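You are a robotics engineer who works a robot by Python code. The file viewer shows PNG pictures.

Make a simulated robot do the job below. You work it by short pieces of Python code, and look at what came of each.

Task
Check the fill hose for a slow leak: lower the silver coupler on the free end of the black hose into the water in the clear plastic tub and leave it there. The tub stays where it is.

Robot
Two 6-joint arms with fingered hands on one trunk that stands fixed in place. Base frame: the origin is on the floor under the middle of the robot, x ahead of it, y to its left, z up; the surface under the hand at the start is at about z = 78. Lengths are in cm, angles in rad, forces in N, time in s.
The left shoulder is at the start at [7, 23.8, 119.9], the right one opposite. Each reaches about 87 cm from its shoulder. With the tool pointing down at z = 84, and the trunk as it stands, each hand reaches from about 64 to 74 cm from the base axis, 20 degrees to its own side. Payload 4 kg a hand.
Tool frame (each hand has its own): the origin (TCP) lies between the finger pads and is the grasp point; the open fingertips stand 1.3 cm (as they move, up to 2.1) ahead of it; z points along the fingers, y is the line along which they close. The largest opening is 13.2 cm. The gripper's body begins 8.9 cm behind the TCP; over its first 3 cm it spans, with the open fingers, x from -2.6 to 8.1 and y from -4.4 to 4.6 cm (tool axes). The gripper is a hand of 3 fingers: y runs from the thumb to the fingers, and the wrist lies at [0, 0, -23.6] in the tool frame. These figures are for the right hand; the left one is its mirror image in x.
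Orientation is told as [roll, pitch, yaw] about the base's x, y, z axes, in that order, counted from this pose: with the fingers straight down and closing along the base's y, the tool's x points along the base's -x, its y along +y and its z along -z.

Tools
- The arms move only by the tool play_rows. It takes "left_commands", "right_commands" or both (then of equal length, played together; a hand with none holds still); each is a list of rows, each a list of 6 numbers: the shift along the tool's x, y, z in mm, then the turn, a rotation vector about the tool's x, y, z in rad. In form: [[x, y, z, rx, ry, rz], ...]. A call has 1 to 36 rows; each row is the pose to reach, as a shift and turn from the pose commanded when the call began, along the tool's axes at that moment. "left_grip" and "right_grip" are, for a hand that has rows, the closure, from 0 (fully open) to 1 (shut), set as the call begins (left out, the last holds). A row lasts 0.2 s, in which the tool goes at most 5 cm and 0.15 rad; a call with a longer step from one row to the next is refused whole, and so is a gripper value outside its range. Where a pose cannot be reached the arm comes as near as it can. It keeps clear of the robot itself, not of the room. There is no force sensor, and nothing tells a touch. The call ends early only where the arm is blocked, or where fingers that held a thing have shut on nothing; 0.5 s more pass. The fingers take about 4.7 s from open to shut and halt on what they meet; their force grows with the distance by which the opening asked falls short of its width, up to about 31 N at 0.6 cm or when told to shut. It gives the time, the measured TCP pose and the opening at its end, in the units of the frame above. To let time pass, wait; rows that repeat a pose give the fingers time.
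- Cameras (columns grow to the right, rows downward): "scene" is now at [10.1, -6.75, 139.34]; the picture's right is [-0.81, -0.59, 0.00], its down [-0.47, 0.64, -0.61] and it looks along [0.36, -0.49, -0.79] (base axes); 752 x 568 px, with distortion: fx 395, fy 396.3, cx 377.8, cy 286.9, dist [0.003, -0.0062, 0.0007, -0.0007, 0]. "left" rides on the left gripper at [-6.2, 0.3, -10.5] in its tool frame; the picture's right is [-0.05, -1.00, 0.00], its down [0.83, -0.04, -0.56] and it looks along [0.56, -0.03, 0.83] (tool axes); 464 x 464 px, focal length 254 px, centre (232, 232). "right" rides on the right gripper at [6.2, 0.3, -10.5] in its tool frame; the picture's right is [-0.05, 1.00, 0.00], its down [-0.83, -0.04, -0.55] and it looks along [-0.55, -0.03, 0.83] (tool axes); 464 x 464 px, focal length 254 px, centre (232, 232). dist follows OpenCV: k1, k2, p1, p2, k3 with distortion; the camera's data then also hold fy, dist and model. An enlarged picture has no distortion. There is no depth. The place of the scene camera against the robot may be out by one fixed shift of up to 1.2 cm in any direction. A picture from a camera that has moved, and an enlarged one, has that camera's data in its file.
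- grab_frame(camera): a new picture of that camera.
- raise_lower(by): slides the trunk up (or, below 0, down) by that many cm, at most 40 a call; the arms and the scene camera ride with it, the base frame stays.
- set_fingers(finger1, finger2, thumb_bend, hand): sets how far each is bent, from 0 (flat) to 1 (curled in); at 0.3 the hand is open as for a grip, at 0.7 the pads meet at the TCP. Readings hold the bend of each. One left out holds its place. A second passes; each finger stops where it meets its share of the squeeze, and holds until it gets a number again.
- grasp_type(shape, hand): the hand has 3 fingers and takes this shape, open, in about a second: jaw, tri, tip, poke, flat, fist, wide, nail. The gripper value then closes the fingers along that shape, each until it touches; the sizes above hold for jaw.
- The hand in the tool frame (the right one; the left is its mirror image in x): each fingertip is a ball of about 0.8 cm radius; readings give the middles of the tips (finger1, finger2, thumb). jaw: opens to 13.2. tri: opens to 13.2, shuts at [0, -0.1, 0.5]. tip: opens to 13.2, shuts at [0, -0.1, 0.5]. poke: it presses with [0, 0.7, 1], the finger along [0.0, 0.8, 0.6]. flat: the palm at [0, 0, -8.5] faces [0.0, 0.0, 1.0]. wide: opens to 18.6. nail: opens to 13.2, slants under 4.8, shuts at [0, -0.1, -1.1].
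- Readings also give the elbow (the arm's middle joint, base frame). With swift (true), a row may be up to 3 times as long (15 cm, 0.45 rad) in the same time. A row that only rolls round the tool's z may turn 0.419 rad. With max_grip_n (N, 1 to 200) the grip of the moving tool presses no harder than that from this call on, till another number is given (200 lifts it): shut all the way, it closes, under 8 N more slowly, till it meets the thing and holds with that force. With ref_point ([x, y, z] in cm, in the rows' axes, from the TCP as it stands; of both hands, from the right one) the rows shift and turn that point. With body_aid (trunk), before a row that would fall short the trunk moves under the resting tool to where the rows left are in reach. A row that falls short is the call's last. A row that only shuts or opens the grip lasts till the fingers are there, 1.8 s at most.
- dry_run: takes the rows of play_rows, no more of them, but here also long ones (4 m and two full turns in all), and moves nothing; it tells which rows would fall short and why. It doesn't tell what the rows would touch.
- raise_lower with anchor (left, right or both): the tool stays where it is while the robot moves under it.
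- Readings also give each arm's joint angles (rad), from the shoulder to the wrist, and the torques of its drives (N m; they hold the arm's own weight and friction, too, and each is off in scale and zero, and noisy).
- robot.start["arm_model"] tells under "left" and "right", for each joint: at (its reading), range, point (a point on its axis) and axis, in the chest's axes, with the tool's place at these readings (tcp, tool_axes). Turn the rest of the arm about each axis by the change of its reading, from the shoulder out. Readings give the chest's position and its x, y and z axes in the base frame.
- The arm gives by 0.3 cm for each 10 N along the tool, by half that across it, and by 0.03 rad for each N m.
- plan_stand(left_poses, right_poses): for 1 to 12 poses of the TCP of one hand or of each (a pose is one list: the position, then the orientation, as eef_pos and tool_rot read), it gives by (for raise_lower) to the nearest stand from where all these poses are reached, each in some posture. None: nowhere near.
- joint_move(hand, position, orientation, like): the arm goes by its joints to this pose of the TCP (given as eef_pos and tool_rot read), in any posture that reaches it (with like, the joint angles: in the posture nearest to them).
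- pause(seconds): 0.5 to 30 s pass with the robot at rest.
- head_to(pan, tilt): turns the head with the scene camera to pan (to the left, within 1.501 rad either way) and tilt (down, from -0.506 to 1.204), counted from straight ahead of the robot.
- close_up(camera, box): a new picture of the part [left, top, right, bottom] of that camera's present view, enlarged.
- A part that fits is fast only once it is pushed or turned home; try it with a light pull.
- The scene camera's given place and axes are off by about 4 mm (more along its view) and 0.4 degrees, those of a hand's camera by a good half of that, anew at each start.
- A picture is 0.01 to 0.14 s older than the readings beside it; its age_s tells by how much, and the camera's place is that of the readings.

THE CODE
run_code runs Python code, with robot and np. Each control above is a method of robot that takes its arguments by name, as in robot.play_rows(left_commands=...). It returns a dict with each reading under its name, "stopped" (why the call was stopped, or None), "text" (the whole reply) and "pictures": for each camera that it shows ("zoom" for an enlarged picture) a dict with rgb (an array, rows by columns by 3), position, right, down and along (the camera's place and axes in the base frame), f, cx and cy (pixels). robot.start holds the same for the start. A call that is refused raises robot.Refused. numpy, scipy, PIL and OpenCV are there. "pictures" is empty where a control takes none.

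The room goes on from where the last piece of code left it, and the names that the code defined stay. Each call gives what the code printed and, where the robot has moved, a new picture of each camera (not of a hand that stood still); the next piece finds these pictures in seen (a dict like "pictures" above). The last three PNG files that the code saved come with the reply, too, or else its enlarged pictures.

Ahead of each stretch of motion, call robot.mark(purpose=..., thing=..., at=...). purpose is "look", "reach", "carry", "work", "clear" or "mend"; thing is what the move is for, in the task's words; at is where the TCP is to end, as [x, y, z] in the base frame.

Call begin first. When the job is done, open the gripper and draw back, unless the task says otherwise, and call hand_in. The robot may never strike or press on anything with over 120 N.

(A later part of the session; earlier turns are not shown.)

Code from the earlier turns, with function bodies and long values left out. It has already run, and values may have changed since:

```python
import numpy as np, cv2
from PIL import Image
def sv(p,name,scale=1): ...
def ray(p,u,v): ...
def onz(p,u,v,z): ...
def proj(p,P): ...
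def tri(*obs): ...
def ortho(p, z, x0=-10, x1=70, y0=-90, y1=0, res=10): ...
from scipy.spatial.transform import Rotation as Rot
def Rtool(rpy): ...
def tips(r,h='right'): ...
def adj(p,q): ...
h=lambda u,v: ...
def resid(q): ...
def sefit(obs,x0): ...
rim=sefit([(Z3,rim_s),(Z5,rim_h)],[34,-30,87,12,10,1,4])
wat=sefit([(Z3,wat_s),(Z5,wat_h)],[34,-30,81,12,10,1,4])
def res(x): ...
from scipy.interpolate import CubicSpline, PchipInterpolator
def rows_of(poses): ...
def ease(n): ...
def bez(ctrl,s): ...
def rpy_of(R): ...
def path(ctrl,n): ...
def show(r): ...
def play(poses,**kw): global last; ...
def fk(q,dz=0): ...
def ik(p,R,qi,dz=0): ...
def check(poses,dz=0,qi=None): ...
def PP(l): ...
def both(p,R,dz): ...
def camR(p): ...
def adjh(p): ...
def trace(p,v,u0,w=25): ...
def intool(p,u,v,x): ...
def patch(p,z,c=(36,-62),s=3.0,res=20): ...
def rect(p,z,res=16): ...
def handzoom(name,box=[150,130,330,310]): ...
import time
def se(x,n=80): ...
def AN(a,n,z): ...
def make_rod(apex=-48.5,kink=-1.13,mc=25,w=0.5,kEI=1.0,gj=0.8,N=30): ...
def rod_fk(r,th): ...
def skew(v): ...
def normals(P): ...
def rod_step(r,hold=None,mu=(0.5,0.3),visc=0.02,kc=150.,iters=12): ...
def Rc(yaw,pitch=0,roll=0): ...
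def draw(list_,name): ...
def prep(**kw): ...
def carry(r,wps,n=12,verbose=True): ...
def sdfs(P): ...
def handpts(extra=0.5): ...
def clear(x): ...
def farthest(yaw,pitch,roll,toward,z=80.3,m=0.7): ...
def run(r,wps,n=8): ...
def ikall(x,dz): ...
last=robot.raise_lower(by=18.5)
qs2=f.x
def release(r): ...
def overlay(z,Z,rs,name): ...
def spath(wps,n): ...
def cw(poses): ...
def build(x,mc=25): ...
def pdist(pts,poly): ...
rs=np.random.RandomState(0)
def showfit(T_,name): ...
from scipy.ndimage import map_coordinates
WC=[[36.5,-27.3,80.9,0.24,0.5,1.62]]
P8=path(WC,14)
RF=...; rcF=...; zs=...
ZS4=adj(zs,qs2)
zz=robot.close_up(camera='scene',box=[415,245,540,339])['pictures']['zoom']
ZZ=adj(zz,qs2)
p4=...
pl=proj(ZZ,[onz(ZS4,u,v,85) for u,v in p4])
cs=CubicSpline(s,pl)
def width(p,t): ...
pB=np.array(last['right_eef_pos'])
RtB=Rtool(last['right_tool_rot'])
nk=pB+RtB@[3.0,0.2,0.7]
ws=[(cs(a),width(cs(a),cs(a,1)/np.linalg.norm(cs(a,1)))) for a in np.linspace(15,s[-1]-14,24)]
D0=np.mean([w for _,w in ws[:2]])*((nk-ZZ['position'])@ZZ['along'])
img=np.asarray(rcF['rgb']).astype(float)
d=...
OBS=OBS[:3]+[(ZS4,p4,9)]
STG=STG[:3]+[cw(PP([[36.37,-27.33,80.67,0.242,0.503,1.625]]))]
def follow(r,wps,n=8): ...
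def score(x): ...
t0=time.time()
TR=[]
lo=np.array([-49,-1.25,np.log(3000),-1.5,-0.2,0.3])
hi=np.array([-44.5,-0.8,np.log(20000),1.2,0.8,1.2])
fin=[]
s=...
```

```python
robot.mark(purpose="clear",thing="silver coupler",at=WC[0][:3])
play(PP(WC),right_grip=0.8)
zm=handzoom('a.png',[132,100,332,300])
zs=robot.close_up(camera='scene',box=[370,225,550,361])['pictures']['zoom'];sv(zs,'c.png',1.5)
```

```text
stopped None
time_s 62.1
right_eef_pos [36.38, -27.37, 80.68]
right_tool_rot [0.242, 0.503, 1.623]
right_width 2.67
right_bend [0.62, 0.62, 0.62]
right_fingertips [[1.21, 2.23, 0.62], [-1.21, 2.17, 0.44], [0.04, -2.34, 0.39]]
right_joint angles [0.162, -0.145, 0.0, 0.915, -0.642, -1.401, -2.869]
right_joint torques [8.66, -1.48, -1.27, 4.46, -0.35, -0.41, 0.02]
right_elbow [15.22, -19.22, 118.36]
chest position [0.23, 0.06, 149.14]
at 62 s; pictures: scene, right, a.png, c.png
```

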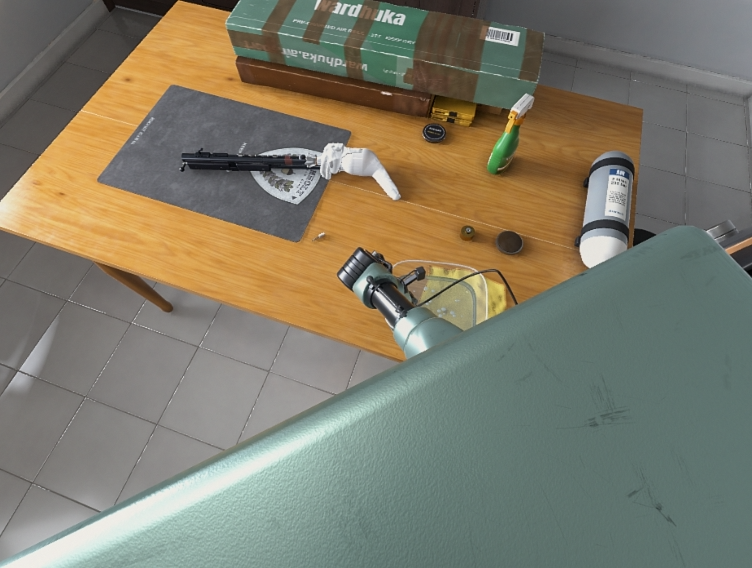

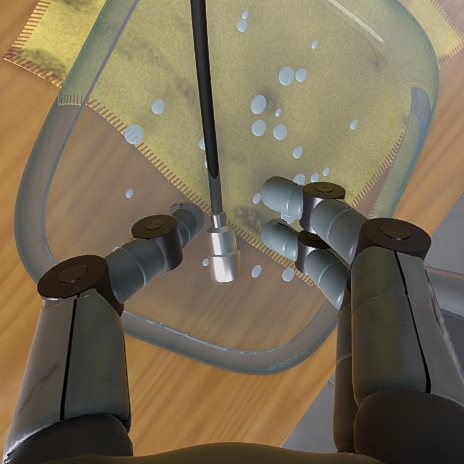

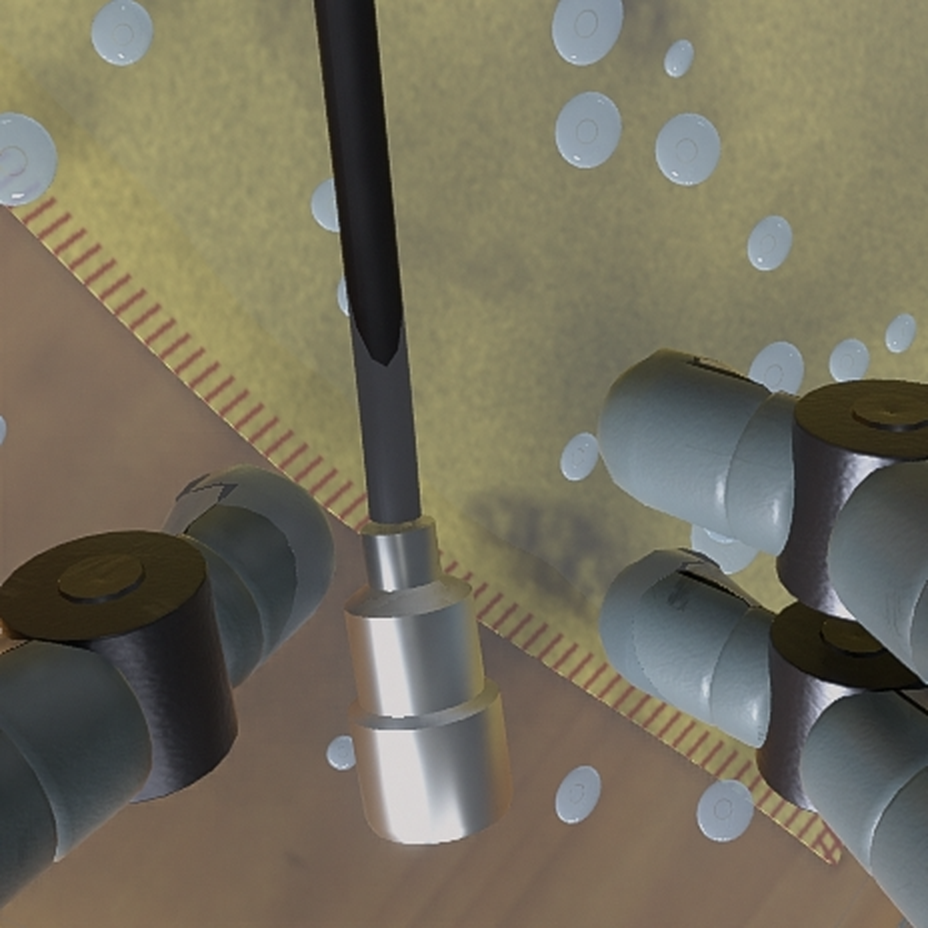

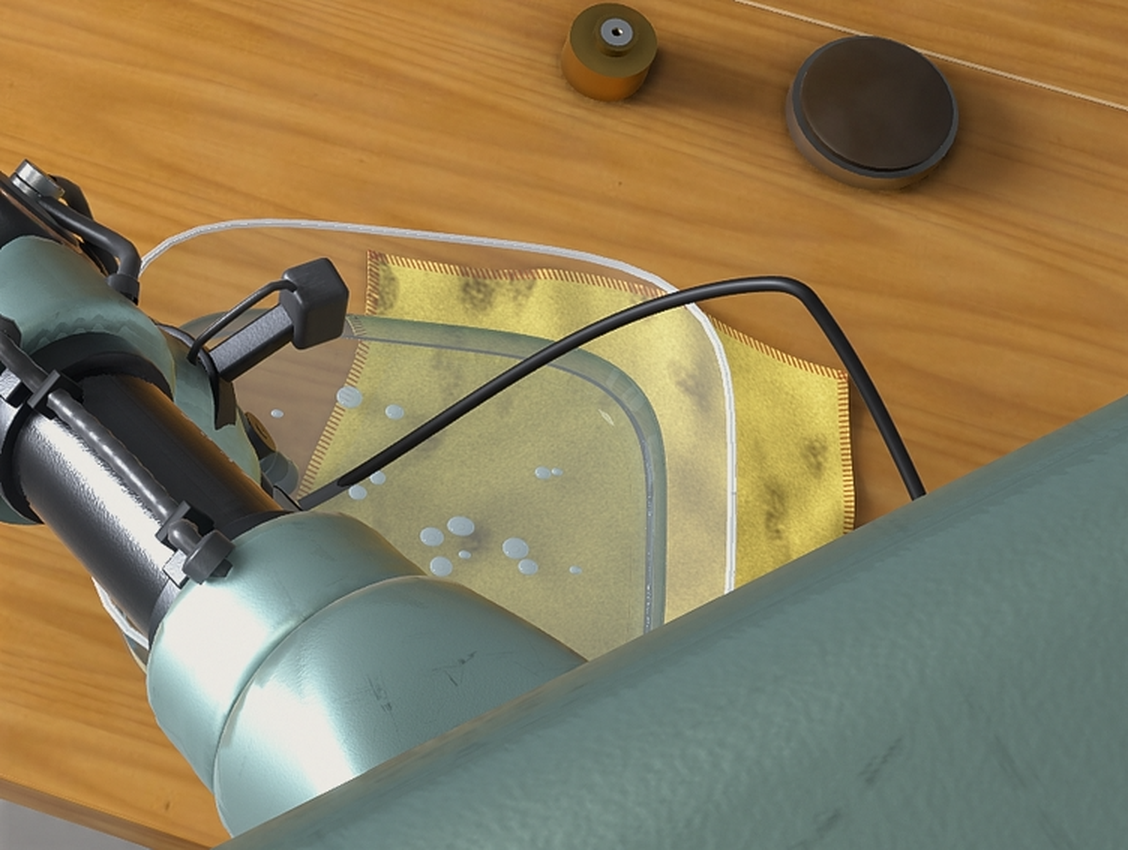

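```python
E1=[36.5,-26.5,91,0.18,0.4,1.3];E2=[39,-25.5,100,0.05,0.15,0.95]
P9=path([[36.6,-27.2,84.5,0.24,0.5,1.54],E1],14)
check(P9[1::3]+PP([E2]),29.3,last['right_joint angles']);print(min(clear(np.r_[p,rpy_of(R)]) for p,R in P9))
d=robot.dry_run(right_commands=rows_of(P9+PP([E2])))['text'];print(d)
if 'every row' in d:
    robot.mark(purpose="clear",thing="silver coupler",at=E2[:3])
    play(P9)
    if last['stopped'] is None: play(path([E2],18),right_grip=0.0)
    zm=handzoom('a.png',[120,0,360,240])
    zs=robot.close_up(camera='scene',box=[370,225,550,361])['pictures']['zoom'];sv(zs,'c.png',1.5)
```

```text
[ 36.51 -27.29  81.31] [0.24 0.5  1.61] [ 0.16 -0.15  0.94 -0.64 -1.42 -2.88] err 0.00 elbow [ 15.02 -19.13 118.32] []
[ 36.54 -27.19  83.25] [0.23 0.49 1.56] [ 0.13 -0.15  1.05 -0.61 -1.5  -2.89] err 0.00 elbow [ 14.16 -19.09 118.12] []
[ 36.55 -26.96  86.33] [0.22 0.46 1.46] [ 0.09 -0.14  1.22 -0.56 -1.62 -2.89] err 0.00 elbow [ 13.02 -19.21 117.87] []
[ 36.52 -26.66  89.51] [0.19 0.42 1.35] [ 0.06 -0.13  1.38 -0.49 -1.74 -2.86] err 0.00 elbow [ 12.11 -19.55 117.66] []
[ 36.5 -26.5  91. ] [0.18 0.4  1.3 ] [ 0.05 -0.13  1.45 -0.46 -1.79 -2.84] err 0.00 elbow [ 11.74 -19.77 117.58] []
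[ 39.  -25.5 100. ] [0.05 0.15 0.95] [ 0.03 -0.02  1.84 -0.12 -1.99 -2.56] err 0.00 elbow [ 10.92 -23.23 117.22] []
0.7892632757587259
every row is in reach
right fingertips at the last pose, as now bent (base frame): [[36.4, -25.3, 99.6], [37.9, -23.4, 99.4], [40.7, -26.9, 99.4]]
stopped None
time_s 65.4
right_eef_pos [36.37, -26.52, 90.95]
right_tool_rot [0.187, 0.401, 1.303]
right_width 2.66
right_bend [0.62, 0.62, 0.62]
right_fingertips [[1.21, 2.23, 0.62], [-1.2, 2.02, 0.6], [0.04, -2.34, 0.39]]
right_joint angles [0.047, -0.126, 0.0, 1.454, -0.457, -1.792, -2.847]
right_joint torques [8.39, -0.89, -1.23, 5.83, -0.3, -0.38, -0.05]
right_elbow [11.51, -19.77, 117.48]
chest position [0.22, 0.05, 149.14]
stopped None
time_s 69.2
right_eef_pos [38.89, -25.42, 99.94]
right_tool_rot [0.052, 0.153, 0.955]
right_width 13.07
right_bend [0.3, 0.3, 0.31]
right_fingertips [[1.31, 7.44, 0.44], [-1.24, 7.39, 0.47], [0.04, -7.51, 0.39]]
right_joint angles [0.024, -0.014, 0.0, 1.836, -0.117, -1.988, -2.562]
right_joint torques [8.25, 1.3, -1.14, 5.7, -0.05, -0.26, -0.01]
right_elbow [10.86, -23.32, 117.29]
chest position [0.21, 0.04, 149.14]
at 69 s; pictures: scene, right, a.png, c.png
```

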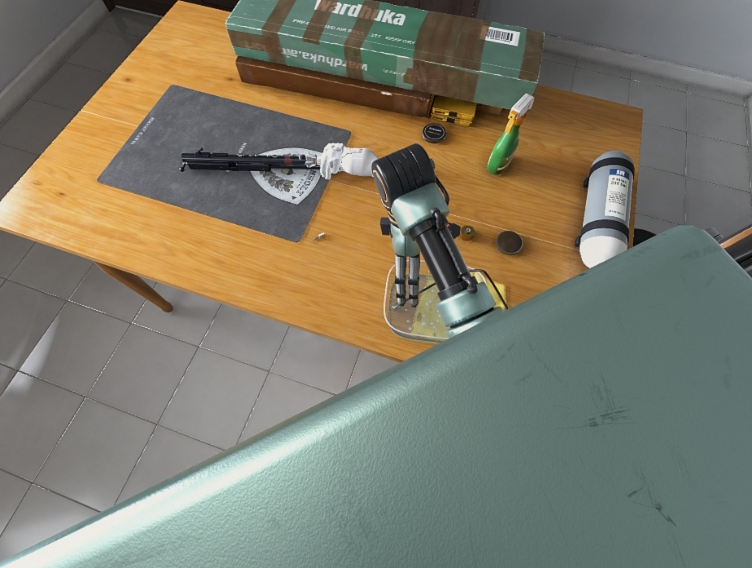

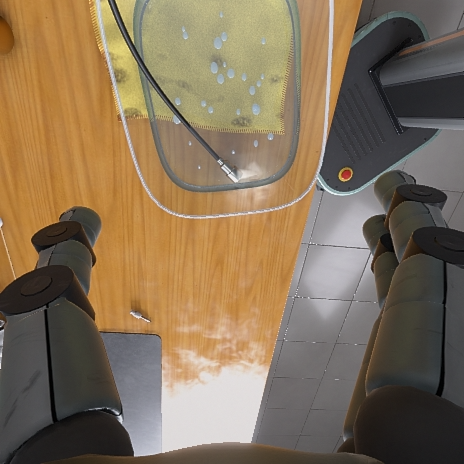

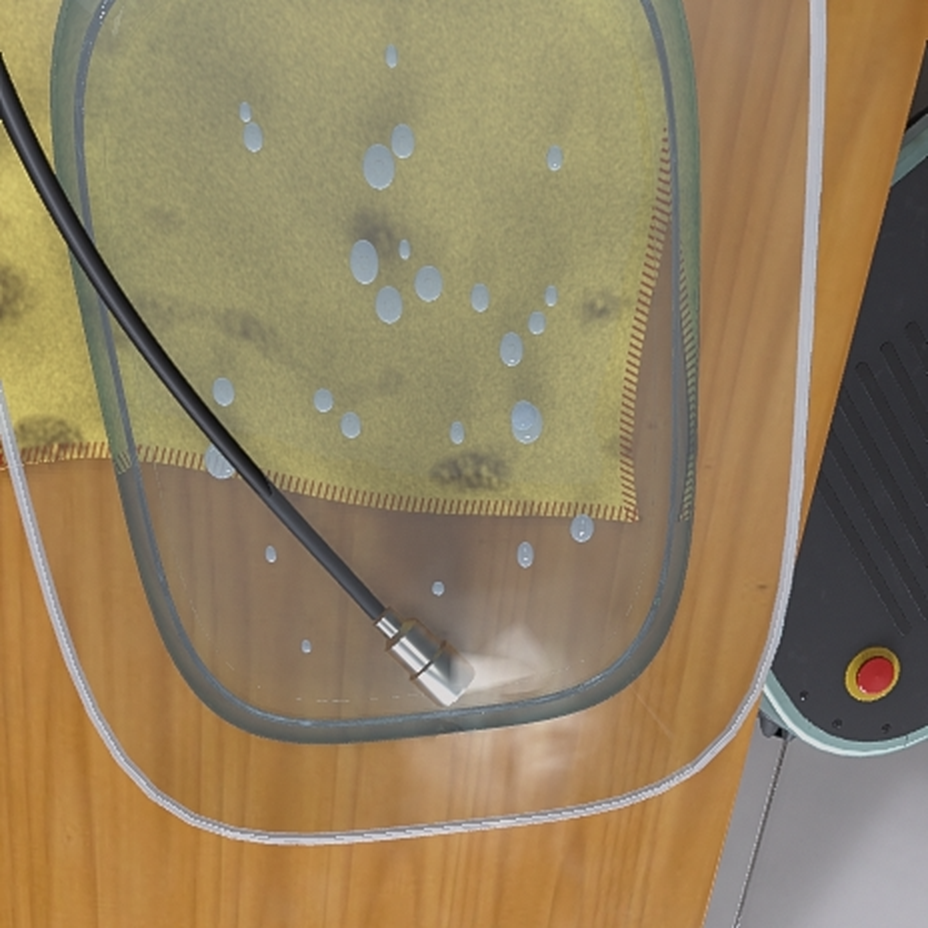

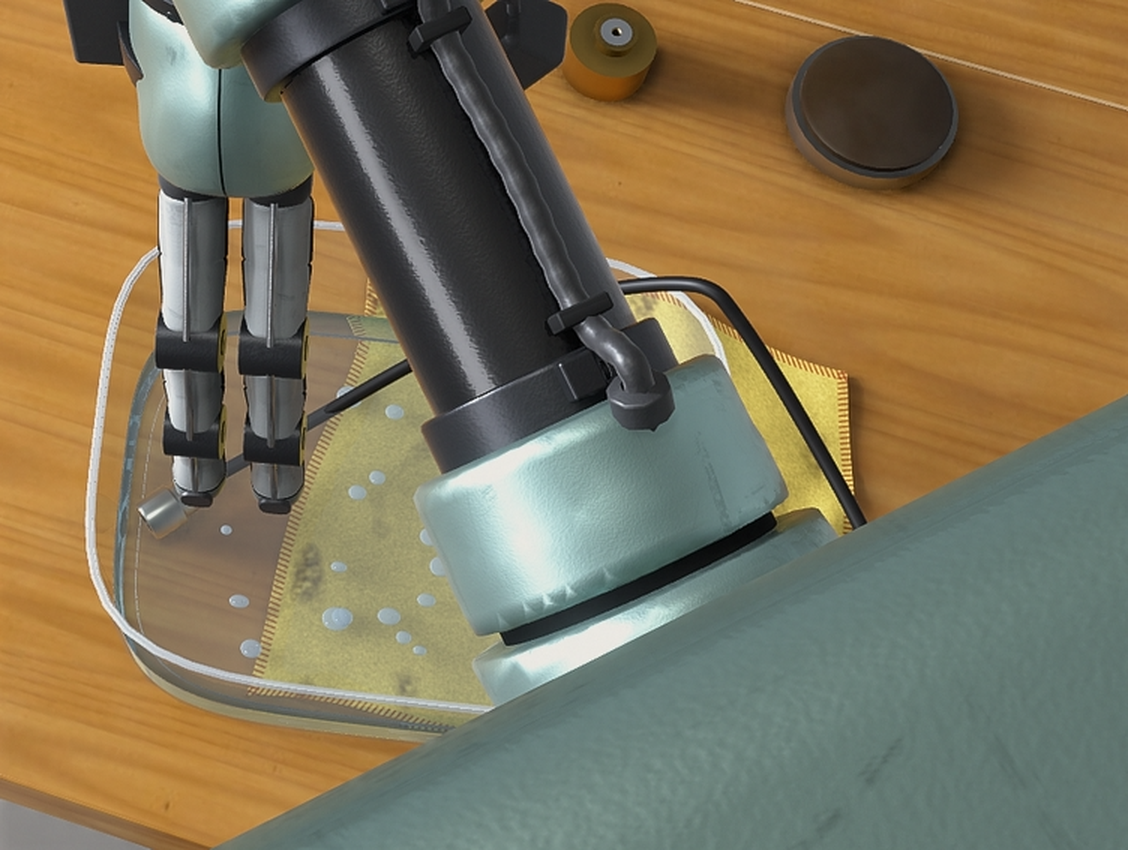

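```python
b0=robot.close_up(camera='right',box=[165,100,265,200])['pictures']['zoom']
robot.pause(seconds=5)
b1=robot.close_up(camera='right',box=[165,100,265,200])['pictures']['zoom']
Image.fromarray(np.hstack([b0['rgb'],b1['rgb']]).astype(np.uint8)).resize((1392,696),Image.LANCZOS).save('a.png')
rcG=robot.grab_frame(camera='right')['pictures']['right'];RG=adjh(rcG)
sv(rcG,'b.png',2);im=np.array(Image.open('b.png'))
for u,v in proj(RG,se(rim)): cv2.circle(im,(int(2*u),int(2*v)),2,(255,0,0),-1)
Image.fromarray(im).save('b.png')
print('coupler',tri((adjh(zm),*h(443,677)),(adj(zs,qs2),163/1.5,514/1.5)),'water line',tri((adjh(zm),*h(270,492)),(adj(zs,qs2),328/1.5,409/1.5)))
```

```text
coupler (array([ 39.29, -22.94,  79.32]), [0.02, 0.02]) water line (array([ 39.87, -30.44,  80.44]), [0.11, 0.11])
at 74 s; pictures: scene, a.png, b.png
```

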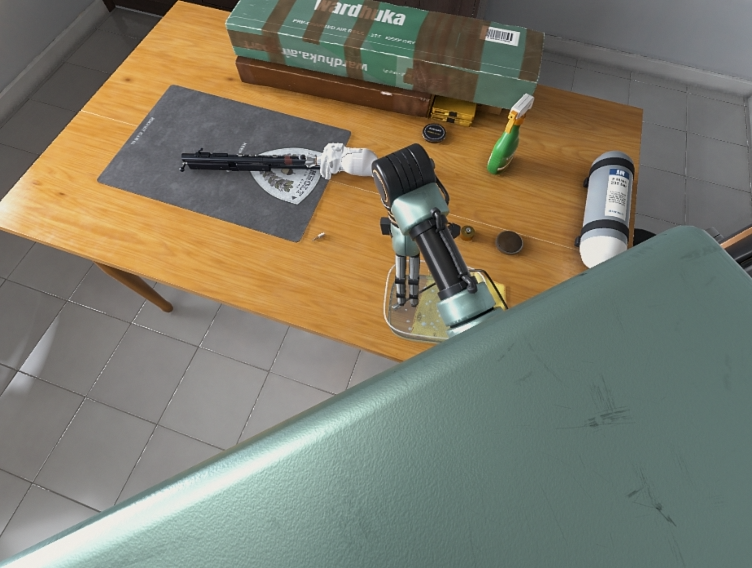

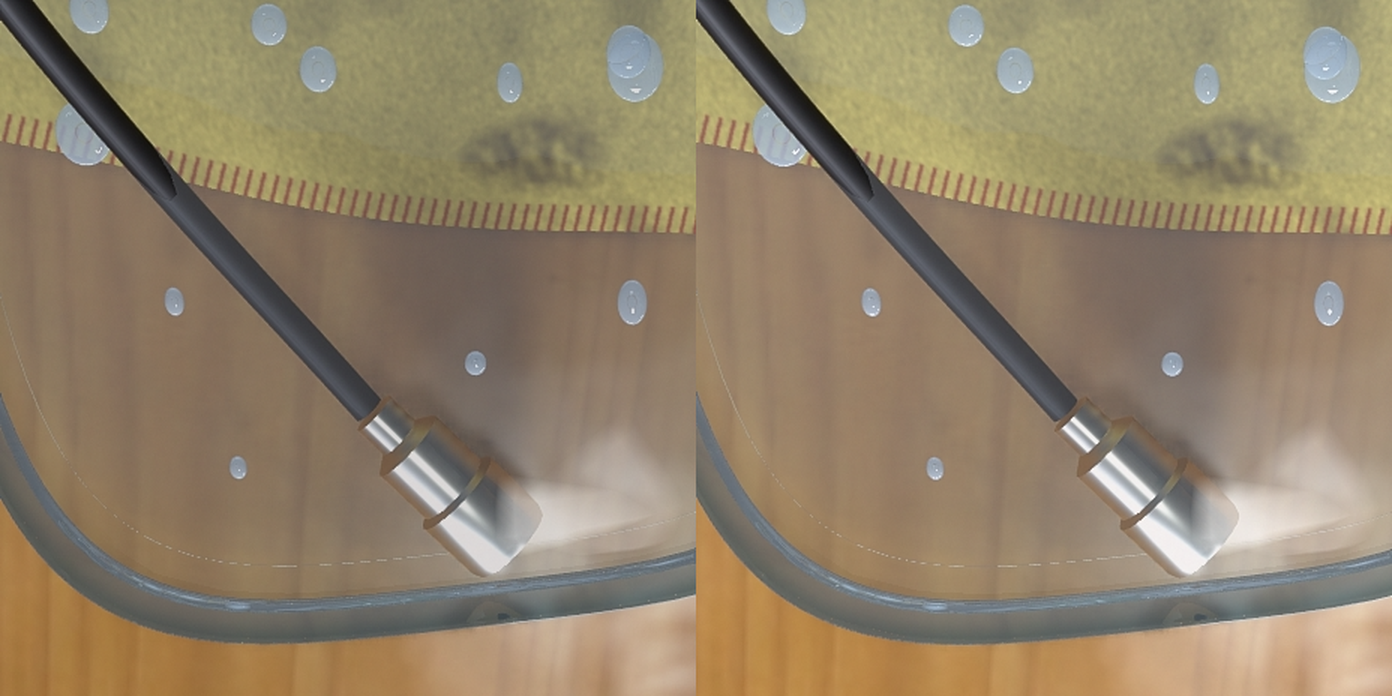

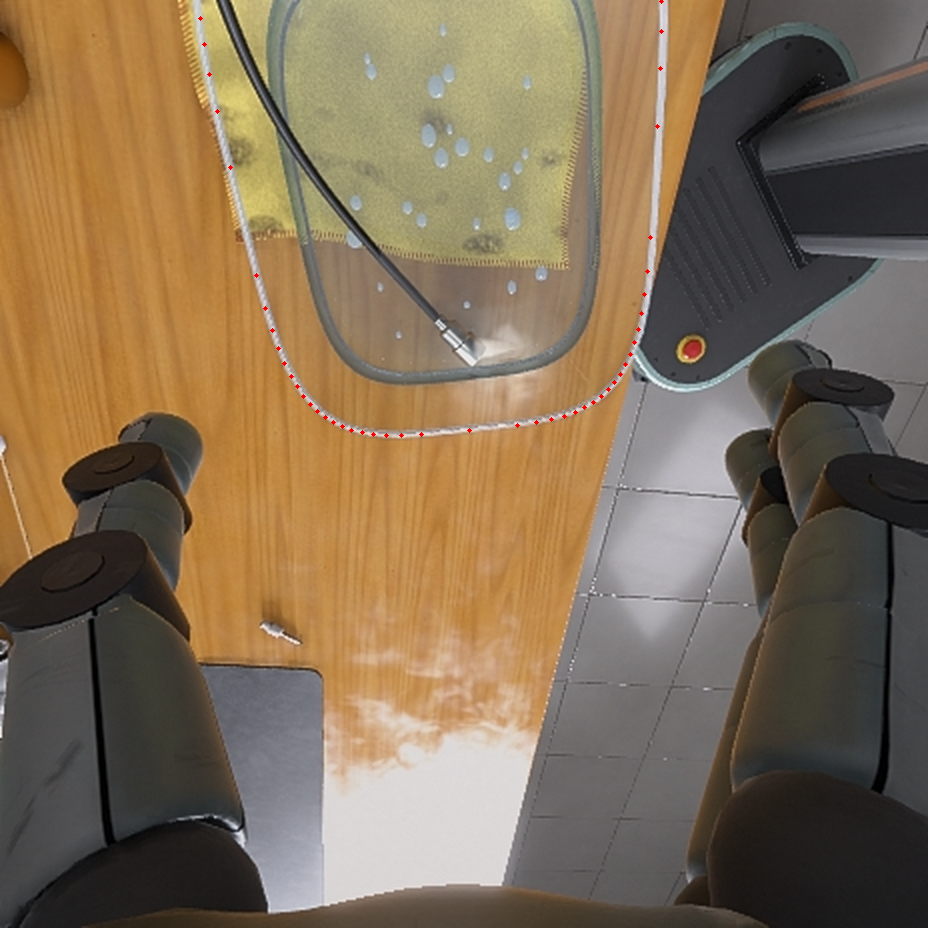

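Request:
hand_in()

```text
Handed in.
```

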